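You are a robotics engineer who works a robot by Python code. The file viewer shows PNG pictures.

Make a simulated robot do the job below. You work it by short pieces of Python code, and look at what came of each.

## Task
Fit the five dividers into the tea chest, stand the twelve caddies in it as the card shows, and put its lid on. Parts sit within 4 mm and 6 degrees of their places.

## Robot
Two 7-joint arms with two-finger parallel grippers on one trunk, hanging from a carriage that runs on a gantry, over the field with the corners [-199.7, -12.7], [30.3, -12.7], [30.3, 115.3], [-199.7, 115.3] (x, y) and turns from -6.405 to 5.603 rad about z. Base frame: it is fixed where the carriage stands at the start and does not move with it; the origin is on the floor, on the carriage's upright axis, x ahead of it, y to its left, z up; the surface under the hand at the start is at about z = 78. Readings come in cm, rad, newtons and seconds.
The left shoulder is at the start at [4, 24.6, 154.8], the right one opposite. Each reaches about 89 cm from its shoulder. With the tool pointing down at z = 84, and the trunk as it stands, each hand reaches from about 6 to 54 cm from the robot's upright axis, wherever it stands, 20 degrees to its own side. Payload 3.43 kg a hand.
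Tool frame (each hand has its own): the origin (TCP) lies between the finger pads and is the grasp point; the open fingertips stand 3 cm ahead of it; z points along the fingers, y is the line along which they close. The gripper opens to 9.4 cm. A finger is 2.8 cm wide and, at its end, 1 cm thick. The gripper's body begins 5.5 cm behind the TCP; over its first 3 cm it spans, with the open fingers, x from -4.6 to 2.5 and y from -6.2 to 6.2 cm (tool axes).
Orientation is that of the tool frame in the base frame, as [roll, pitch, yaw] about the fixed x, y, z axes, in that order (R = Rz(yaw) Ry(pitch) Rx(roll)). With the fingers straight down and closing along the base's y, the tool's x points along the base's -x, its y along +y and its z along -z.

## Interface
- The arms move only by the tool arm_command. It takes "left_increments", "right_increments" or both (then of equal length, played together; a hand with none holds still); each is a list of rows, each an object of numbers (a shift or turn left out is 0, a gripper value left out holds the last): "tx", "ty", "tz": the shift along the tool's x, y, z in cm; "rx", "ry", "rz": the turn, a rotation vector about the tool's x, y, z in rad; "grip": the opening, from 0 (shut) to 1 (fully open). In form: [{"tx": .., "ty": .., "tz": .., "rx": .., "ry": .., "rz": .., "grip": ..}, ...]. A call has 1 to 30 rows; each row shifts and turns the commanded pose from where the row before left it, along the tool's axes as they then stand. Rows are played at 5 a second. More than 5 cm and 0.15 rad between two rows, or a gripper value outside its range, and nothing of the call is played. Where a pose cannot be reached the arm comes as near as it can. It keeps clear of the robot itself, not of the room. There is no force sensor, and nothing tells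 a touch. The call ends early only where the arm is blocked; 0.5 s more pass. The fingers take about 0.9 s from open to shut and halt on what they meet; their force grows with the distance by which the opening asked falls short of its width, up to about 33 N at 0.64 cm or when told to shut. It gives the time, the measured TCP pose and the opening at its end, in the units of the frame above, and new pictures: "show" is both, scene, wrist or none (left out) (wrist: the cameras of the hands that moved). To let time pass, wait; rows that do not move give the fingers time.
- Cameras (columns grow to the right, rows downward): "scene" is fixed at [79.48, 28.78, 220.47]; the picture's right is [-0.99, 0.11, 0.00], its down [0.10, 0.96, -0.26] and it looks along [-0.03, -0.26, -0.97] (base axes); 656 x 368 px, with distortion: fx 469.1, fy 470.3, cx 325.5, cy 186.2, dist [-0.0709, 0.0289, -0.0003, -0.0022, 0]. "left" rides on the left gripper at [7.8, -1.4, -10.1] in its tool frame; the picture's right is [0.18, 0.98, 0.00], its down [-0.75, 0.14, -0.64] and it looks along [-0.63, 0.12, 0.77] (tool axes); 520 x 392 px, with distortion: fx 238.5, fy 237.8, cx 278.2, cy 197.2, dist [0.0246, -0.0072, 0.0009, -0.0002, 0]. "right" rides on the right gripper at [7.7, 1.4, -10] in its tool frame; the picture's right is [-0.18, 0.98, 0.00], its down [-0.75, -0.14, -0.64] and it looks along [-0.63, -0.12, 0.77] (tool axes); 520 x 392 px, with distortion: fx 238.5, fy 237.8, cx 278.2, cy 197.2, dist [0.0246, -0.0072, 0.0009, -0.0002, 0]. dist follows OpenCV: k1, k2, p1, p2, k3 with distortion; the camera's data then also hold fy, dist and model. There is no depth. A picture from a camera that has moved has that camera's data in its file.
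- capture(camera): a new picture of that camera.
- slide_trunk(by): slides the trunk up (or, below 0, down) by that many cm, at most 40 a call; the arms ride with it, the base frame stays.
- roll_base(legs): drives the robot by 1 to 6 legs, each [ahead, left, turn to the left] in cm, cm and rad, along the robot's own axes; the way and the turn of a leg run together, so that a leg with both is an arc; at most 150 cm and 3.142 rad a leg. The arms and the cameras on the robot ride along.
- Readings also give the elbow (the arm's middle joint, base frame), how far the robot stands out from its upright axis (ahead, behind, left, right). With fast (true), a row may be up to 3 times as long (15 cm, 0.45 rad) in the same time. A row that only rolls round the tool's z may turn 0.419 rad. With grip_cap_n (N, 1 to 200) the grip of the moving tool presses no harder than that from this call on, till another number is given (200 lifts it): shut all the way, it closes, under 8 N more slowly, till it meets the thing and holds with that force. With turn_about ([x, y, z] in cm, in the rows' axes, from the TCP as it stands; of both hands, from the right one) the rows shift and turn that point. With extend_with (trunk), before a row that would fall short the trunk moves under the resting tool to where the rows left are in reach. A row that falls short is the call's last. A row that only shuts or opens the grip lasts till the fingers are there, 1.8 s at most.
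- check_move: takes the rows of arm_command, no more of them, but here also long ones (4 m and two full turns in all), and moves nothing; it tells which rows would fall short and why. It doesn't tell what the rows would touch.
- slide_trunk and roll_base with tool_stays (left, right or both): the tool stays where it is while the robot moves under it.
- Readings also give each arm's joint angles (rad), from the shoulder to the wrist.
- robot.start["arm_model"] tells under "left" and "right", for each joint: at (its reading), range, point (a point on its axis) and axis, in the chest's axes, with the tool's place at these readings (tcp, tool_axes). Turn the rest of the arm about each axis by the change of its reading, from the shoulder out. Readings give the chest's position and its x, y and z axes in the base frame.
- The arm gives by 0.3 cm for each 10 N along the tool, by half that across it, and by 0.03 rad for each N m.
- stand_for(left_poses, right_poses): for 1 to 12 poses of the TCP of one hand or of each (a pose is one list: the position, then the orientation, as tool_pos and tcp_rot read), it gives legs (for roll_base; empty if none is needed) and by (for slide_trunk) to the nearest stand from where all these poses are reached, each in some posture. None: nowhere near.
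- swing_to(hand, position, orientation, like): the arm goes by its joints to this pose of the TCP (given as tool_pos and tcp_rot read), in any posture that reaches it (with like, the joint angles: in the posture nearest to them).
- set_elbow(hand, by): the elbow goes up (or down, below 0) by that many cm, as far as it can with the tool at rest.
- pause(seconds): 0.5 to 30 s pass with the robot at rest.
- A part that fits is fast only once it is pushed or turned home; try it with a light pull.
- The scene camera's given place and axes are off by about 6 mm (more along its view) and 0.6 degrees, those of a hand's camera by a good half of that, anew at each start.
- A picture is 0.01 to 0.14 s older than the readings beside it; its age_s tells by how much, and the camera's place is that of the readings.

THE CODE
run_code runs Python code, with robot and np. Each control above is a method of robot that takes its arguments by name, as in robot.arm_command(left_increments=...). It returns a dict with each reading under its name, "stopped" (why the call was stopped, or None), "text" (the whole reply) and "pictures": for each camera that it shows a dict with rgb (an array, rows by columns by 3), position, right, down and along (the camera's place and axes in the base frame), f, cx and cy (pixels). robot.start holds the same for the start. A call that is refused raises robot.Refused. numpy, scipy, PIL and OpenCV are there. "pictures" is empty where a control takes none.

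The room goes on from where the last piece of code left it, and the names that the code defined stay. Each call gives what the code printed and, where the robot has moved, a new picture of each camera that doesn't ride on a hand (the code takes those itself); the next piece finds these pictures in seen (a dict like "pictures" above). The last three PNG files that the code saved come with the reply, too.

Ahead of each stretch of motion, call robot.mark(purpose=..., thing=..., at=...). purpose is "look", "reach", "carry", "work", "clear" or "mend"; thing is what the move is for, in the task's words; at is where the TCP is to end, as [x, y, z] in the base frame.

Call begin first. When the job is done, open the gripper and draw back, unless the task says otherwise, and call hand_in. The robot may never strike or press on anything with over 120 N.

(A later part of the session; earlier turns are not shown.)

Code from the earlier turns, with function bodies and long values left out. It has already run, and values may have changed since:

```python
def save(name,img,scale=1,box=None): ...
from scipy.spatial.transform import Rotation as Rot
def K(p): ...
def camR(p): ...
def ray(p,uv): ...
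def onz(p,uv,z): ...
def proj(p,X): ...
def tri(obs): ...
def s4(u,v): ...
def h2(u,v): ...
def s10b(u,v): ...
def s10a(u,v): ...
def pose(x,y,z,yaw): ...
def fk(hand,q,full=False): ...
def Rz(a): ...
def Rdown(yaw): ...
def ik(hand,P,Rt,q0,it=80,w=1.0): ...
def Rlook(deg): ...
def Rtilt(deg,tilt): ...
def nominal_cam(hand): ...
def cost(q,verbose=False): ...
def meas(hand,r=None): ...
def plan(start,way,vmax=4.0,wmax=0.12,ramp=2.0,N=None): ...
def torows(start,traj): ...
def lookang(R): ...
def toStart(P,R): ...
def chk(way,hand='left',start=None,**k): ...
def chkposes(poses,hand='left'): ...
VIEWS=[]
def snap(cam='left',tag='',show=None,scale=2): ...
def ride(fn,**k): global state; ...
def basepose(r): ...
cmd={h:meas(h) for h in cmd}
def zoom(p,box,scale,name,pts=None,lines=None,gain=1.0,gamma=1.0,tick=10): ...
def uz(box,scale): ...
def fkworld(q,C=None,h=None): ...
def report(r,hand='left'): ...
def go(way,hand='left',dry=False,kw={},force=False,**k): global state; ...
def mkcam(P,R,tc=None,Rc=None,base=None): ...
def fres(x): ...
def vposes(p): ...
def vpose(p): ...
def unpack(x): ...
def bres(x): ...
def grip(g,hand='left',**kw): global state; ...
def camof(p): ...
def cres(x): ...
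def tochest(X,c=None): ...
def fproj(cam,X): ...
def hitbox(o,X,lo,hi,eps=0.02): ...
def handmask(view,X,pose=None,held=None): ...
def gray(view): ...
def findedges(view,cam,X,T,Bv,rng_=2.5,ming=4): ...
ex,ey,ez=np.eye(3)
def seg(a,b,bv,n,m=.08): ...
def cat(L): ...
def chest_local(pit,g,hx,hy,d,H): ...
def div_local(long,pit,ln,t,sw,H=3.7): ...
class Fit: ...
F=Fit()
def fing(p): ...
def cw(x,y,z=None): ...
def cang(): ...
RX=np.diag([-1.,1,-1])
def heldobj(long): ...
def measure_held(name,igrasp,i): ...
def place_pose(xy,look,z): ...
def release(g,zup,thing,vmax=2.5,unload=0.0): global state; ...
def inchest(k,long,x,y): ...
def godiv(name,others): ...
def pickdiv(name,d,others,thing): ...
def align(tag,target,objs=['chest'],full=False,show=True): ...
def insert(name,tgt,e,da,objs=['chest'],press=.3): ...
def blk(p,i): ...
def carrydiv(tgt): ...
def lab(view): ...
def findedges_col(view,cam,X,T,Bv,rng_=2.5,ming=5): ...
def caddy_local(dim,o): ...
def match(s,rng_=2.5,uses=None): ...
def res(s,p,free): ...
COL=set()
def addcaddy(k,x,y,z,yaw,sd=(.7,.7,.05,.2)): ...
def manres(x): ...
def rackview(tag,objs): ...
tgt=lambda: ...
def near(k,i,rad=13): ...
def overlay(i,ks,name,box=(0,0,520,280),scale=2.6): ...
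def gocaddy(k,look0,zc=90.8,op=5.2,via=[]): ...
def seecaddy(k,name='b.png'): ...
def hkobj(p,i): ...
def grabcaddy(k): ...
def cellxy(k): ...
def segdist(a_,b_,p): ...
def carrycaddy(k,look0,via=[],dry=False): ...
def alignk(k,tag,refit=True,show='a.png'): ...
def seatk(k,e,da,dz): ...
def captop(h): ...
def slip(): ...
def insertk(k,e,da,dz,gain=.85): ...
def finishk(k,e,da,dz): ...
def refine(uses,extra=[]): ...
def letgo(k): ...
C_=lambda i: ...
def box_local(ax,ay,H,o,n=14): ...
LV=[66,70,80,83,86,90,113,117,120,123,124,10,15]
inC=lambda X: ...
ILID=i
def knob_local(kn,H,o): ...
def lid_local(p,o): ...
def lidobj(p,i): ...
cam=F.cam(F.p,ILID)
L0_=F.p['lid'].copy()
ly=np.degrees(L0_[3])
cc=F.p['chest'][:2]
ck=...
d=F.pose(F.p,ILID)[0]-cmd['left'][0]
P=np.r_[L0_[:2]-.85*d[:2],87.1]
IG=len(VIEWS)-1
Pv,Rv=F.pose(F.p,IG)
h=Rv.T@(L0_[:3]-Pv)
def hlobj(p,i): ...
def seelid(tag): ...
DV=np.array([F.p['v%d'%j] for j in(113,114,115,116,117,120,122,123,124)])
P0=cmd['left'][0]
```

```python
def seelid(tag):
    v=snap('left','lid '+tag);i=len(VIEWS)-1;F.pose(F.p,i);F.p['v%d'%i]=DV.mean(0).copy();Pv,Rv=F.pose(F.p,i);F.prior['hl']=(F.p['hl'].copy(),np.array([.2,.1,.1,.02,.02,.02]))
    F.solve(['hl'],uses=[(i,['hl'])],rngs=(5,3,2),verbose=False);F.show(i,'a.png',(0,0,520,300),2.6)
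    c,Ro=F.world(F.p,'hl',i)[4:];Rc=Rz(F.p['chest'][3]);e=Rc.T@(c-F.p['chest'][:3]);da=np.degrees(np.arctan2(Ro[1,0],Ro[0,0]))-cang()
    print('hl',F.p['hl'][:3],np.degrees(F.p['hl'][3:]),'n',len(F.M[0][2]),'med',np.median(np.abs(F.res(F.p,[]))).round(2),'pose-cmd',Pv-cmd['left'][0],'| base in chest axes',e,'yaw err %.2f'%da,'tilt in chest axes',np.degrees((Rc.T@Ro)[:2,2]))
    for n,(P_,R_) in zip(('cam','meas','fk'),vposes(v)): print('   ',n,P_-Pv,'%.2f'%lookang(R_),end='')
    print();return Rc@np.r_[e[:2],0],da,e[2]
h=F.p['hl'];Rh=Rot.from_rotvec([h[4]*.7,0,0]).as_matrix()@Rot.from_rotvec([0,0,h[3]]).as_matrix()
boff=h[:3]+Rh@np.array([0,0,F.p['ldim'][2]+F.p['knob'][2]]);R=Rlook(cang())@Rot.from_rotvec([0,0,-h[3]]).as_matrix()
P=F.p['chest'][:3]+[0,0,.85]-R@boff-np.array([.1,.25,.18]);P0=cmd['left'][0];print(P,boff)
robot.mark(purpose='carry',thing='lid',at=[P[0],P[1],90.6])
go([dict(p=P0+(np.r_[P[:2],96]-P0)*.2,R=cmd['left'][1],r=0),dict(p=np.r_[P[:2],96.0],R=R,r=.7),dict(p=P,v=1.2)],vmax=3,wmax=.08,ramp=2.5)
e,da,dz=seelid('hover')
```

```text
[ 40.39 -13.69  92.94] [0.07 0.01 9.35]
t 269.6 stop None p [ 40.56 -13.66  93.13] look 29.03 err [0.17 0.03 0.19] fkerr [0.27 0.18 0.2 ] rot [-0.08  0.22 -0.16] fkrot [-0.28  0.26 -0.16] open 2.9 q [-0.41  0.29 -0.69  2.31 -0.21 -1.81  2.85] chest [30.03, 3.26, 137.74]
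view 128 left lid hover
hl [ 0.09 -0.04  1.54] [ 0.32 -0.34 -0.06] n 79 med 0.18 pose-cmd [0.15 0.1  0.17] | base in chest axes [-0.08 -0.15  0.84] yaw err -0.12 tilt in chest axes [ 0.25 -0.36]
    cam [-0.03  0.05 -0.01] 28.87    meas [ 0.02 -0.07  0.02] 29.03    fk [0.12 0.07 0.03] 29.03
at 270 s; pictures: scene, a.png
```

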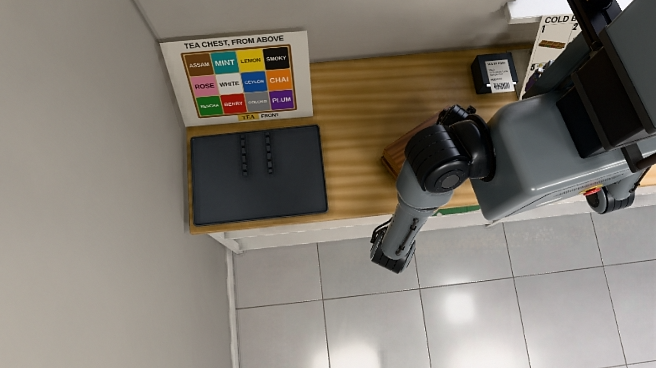

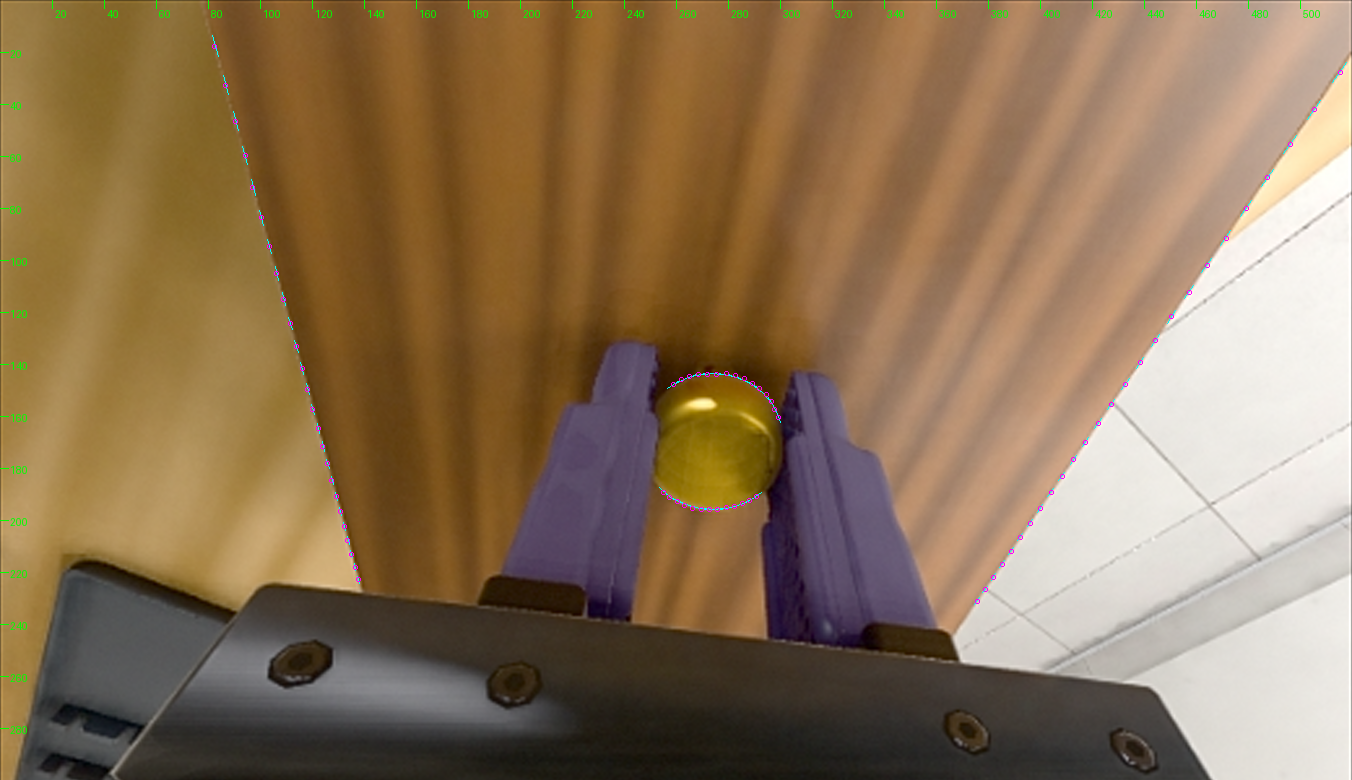

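```python
P0,R0_=cmd['left']
go([dict(p=P0-e*.85+[0,0,-.5],R=Rz(-np.radians(da*.7))@R0_)],vmax=.35,ramp=1)
e,da,dz=seelid('at rim')
if np.linalg.norm(e)<.13:
    P0,R0_=cmd['left'];P1=P0-e*.6
    go([dict(p=P1+[0,0,-.15],r=.05,v=.25),dict(p=P1+[0,0,-dz-.65])],vmax=.4,ramp=1)
    e,da,dz=seelid('entered')
```

```text
t 270.5 stop None p [ 40.42 -13.46  92.52] look 29.54 err [0.03 0.09 0.08] fkerr [0.18 0.19 0.12] rot [-0.06  0.29  0.26] fkrot [-0.17  0.18  0.26] open 2.9 q [-0.41  0.3  -0.7   2.29 -0.21 -1.79  2.87] chest [30.03, 3.27, 137.74]
view 129 left lid at rim
hl [ 0.09 -0.03  1.54] [ 0.31 -0.29 -0.07] n 79 med 0.21 pose-cmd [0.08 0.17 0.03] | base in chest axes [-0.05  0.07  0.21] yaw err 0.44 tilt in chest axes [ 0.25 -0.34]
    cam [ 0.07  0.11 -0.09] 29.52    meas [-0.05 -0.08  0.04] 29.54    fk [0.09 0.02 0.09] 29.54
t 271.8 stop None p [ 40.52 -13.47  91.73] look 29.37 err [0.09 0.1  0.14] fkerr [0.24 0.14 0.28] rot [-0.17  0.23  0.09] fkrot [-0.18  0.18  0.25] open 2.9 q [-0.41  0.31 -0.69  2.28 -0.21 -1.77  2.86] chest [30.03, 3.27, 137.74]
view 130 left lid entered
hl [ 0.09 -0.03  1.54] [ 0.32 -0.28 -0.04] n 79 med 0.16 pose-cmd [0.09 0.11 0.16] | base in chest axes [-0.04 -0.02 -0.52] yaw err 0.33 tilt in chest axes [ 0.25 -0.33]
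    cam [-0.04  0.03 -0.05] 29.40    meas [-0.01 -0.01 -0.02] 29.37    fk [0.15 0.03 0.12] 29.53
at 272 s; pictures: scene, a.png
```

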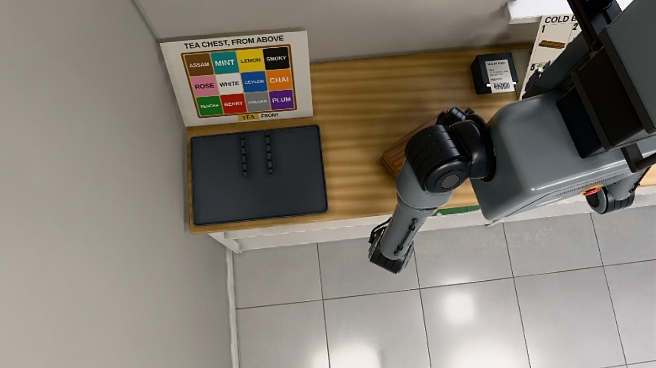

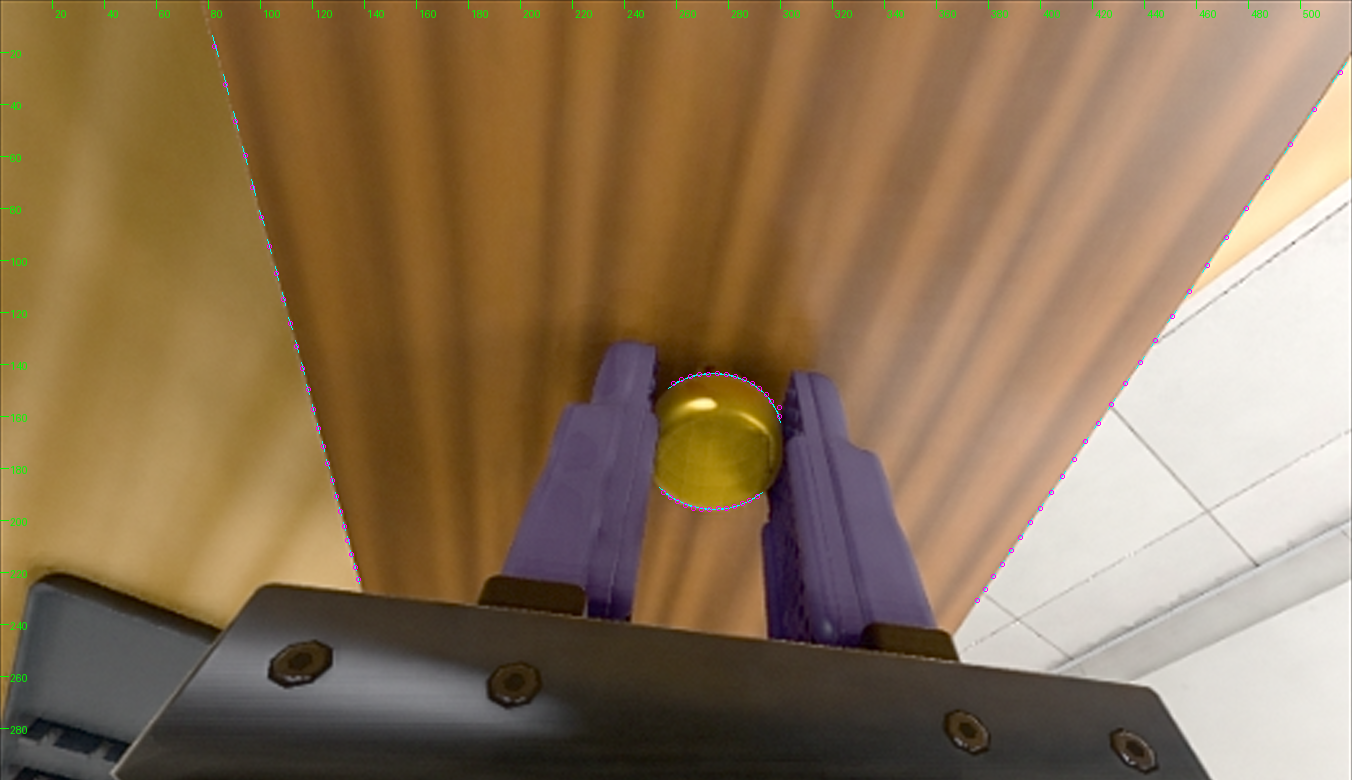

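```python
P0,R0_=cmd['left'];zs=P0[2]-dz-1.68
robot.mark(purpose='work',thing='lid',at=[P0[0],P0[1],90.6])
go([dict(p=np.r_[P0[:2],zs+.2],R=Rz(np.radians(-.15))@R0_,r=0),dict(p=np.r_[P0[:2],zs-.65],v=.3)],vmax=.45,ramp=1)
e,da,dz=seelid('pressed')
```

```text
t 273.2 stop None p [ 40.55 -13.45  90.56] look 29.37 err [0.12 0.12 0.78] fkerr [0.19 0.11 0.94] rot [-0.16  0.11  0.24] fkrot [-0.29  0.12  0.33] open 2.9 q [-0.39  0.34 -0.73  2.25 -0.15 -1.74  2.85] chest [30.07, 3.25, 137.76]
view 131 left lid pressed
hl [ 0.09 -0.03  1.53] [ 0.41 -0.27 -0.5 ] n 78 med 0.17 pose-cmd [0.11 0.14 0.82] | base in chest axes [ 0.06 -0.03 -1.67] yaw err 0.21 tilt in chest axes [-0.24 -0.22]
    cam [ 0.02  0.1  -0.04] 29.38    meas [ 0.   -0.02 -0.03] 29.37    fk [ 0.08 -0.03  0.12] 29.46
at 273 s; pictures: scene, a.png
```

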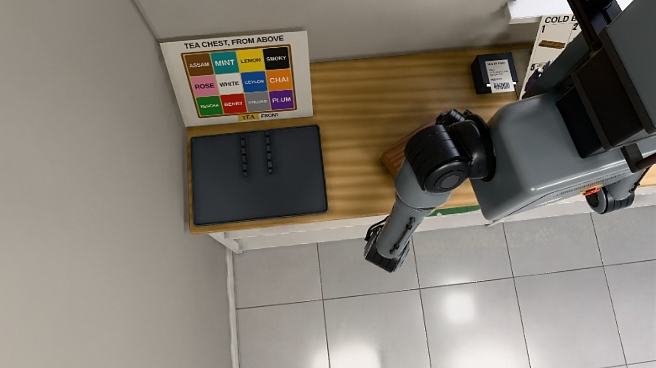

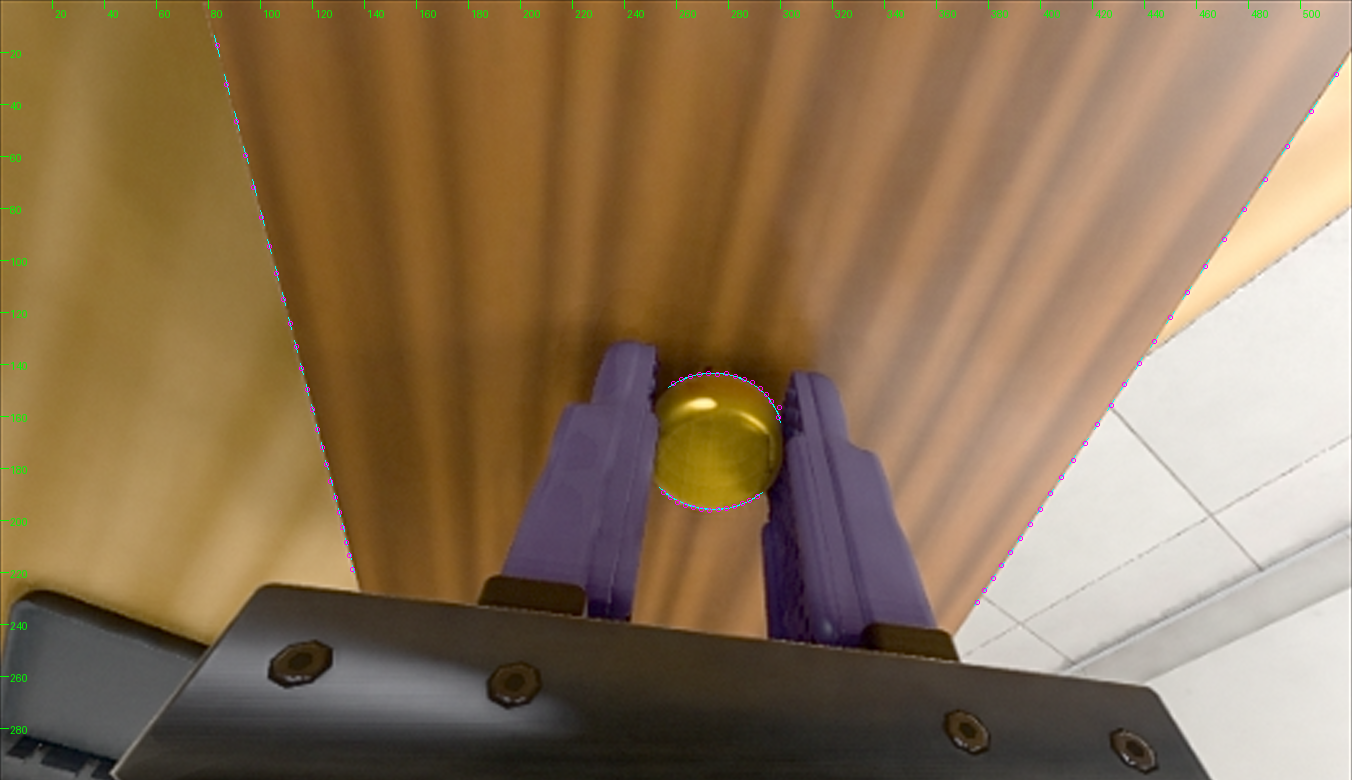

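```python
P0,R0_=cmd['left'];P1=P0+[0,0,.62]
tr=[(P0+[0,0,.35],R0_,None),(P1,R0_,5.5),(P1,R0_,5.5),(P1,R0_,5.5)]+plan((P1,R0_),[dict(p=np.r_[P0[:2],95.3],R=R0_,r=1.5,v=2.5),dict(p=(25.5,-12,95.6),R=Rlook(-5),g=9.4)],vmax=3.5,ramp=1.5)
rows=torows(cmd['left'],tr);c=robot.check_move(left_increments=rows);print(len(rows),c['text'])
if c['text'].startswith('every'):
    robot.mark(purpose='clear',thing='lid',at=[25.5,-12,95.6])
    state=robot.arm_command(left_increments=rows);cmd['left']=tr[-1][:2];report(state)
    v=snap('left','final','b.png');i=len(VIEWS)-1;F.pose(F.p,i);cam=F.cam(F.p,i)
    lines=[]
    for z,col in((78.0,(0,255,0)),(F.p['chest'][2]-1.68,(255,0,255)),(F.p['chest'][2]-1.68+5.28,(0,255,255))):
        for (a_,b_) in[((-12.49,-9.78),(-12.49,9.78)),((-12.49,9.78),(12.49,9.78))]:
            X=np.array([cw(*(np.array(a_)*(1-t)+np.array(b_)*t),z) for t in np.linspace(0,1,41)]);uv=fproj(cam,X)
            lines+=[([uv[j],uv[j+1]],col) for j in range(0,40,4)]
    zoom(v,(60,30,460,260),3.4,'a.png',lines=lines,gamma=.7,tick=20)
```

```text
13 every row is in reach
t 276.2 stop None p [ 25.66 -11.92  95.65] look 354.75 err [0.16 0.08 0.05] fkerr [0.1  0.2  0.14] rot [-0.27 -0.09 -0.25] fkrot [-0.19 -0.04 -0.19] open 9.4 q [-0.18  0.06 -1.09  2.09 -0.36 -1.97  2.72] chest [30.03, 3.29, 137.65]
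view 132 left final
at 276 s; pictures: scene, b.png, a.png
```

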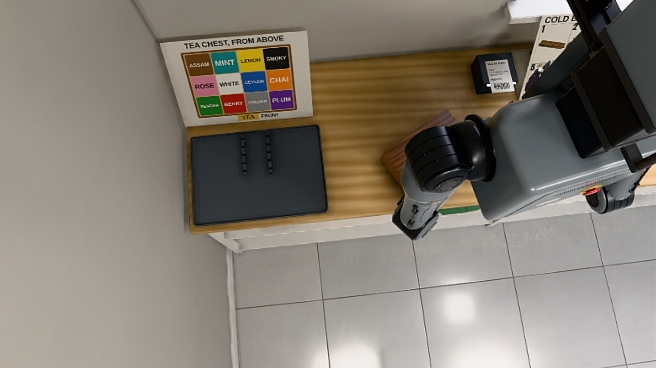

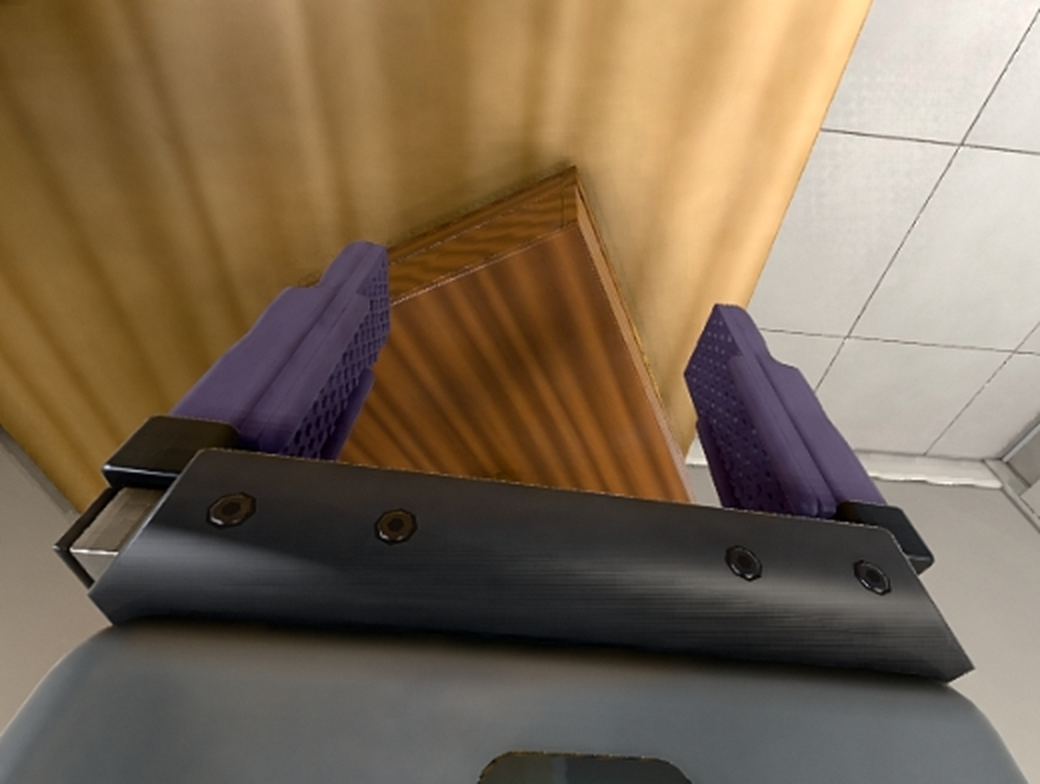

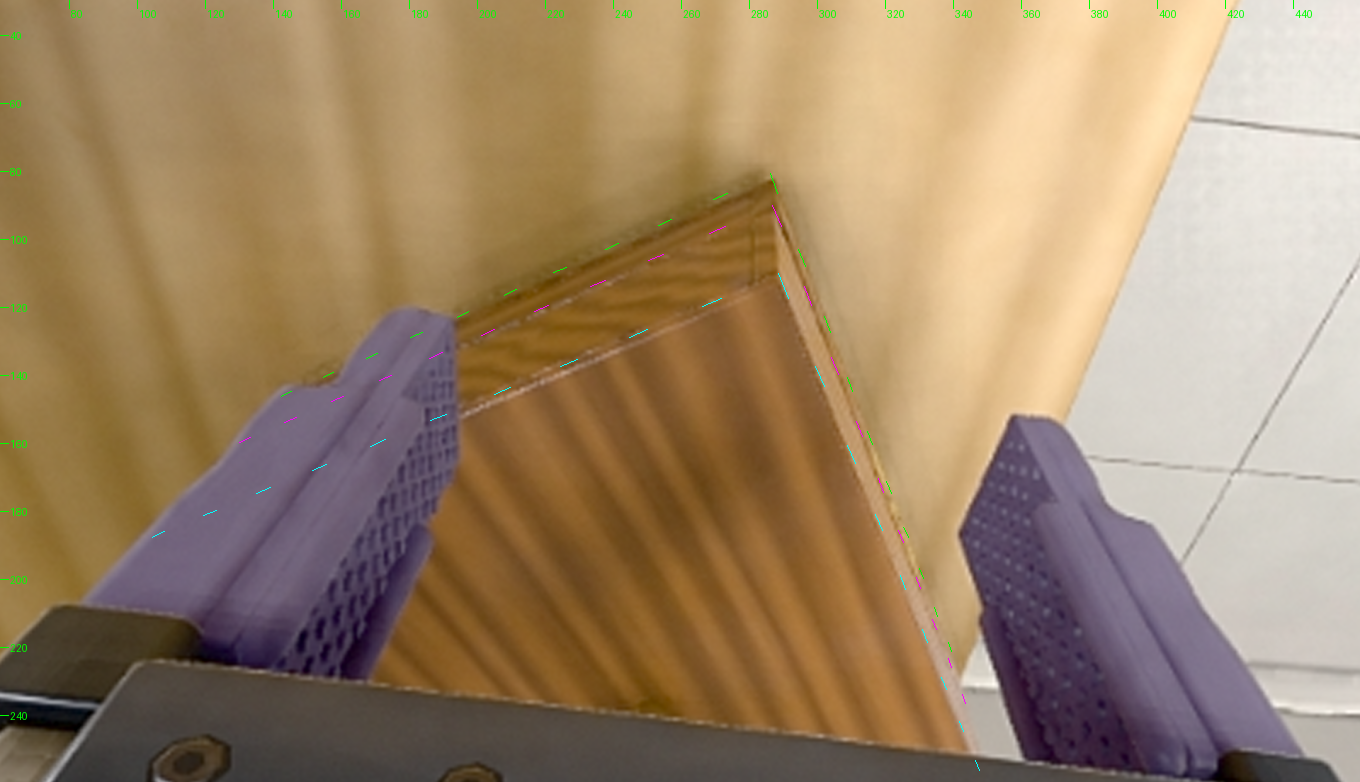

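Request:
hand_in()

```text
Handed in.
```

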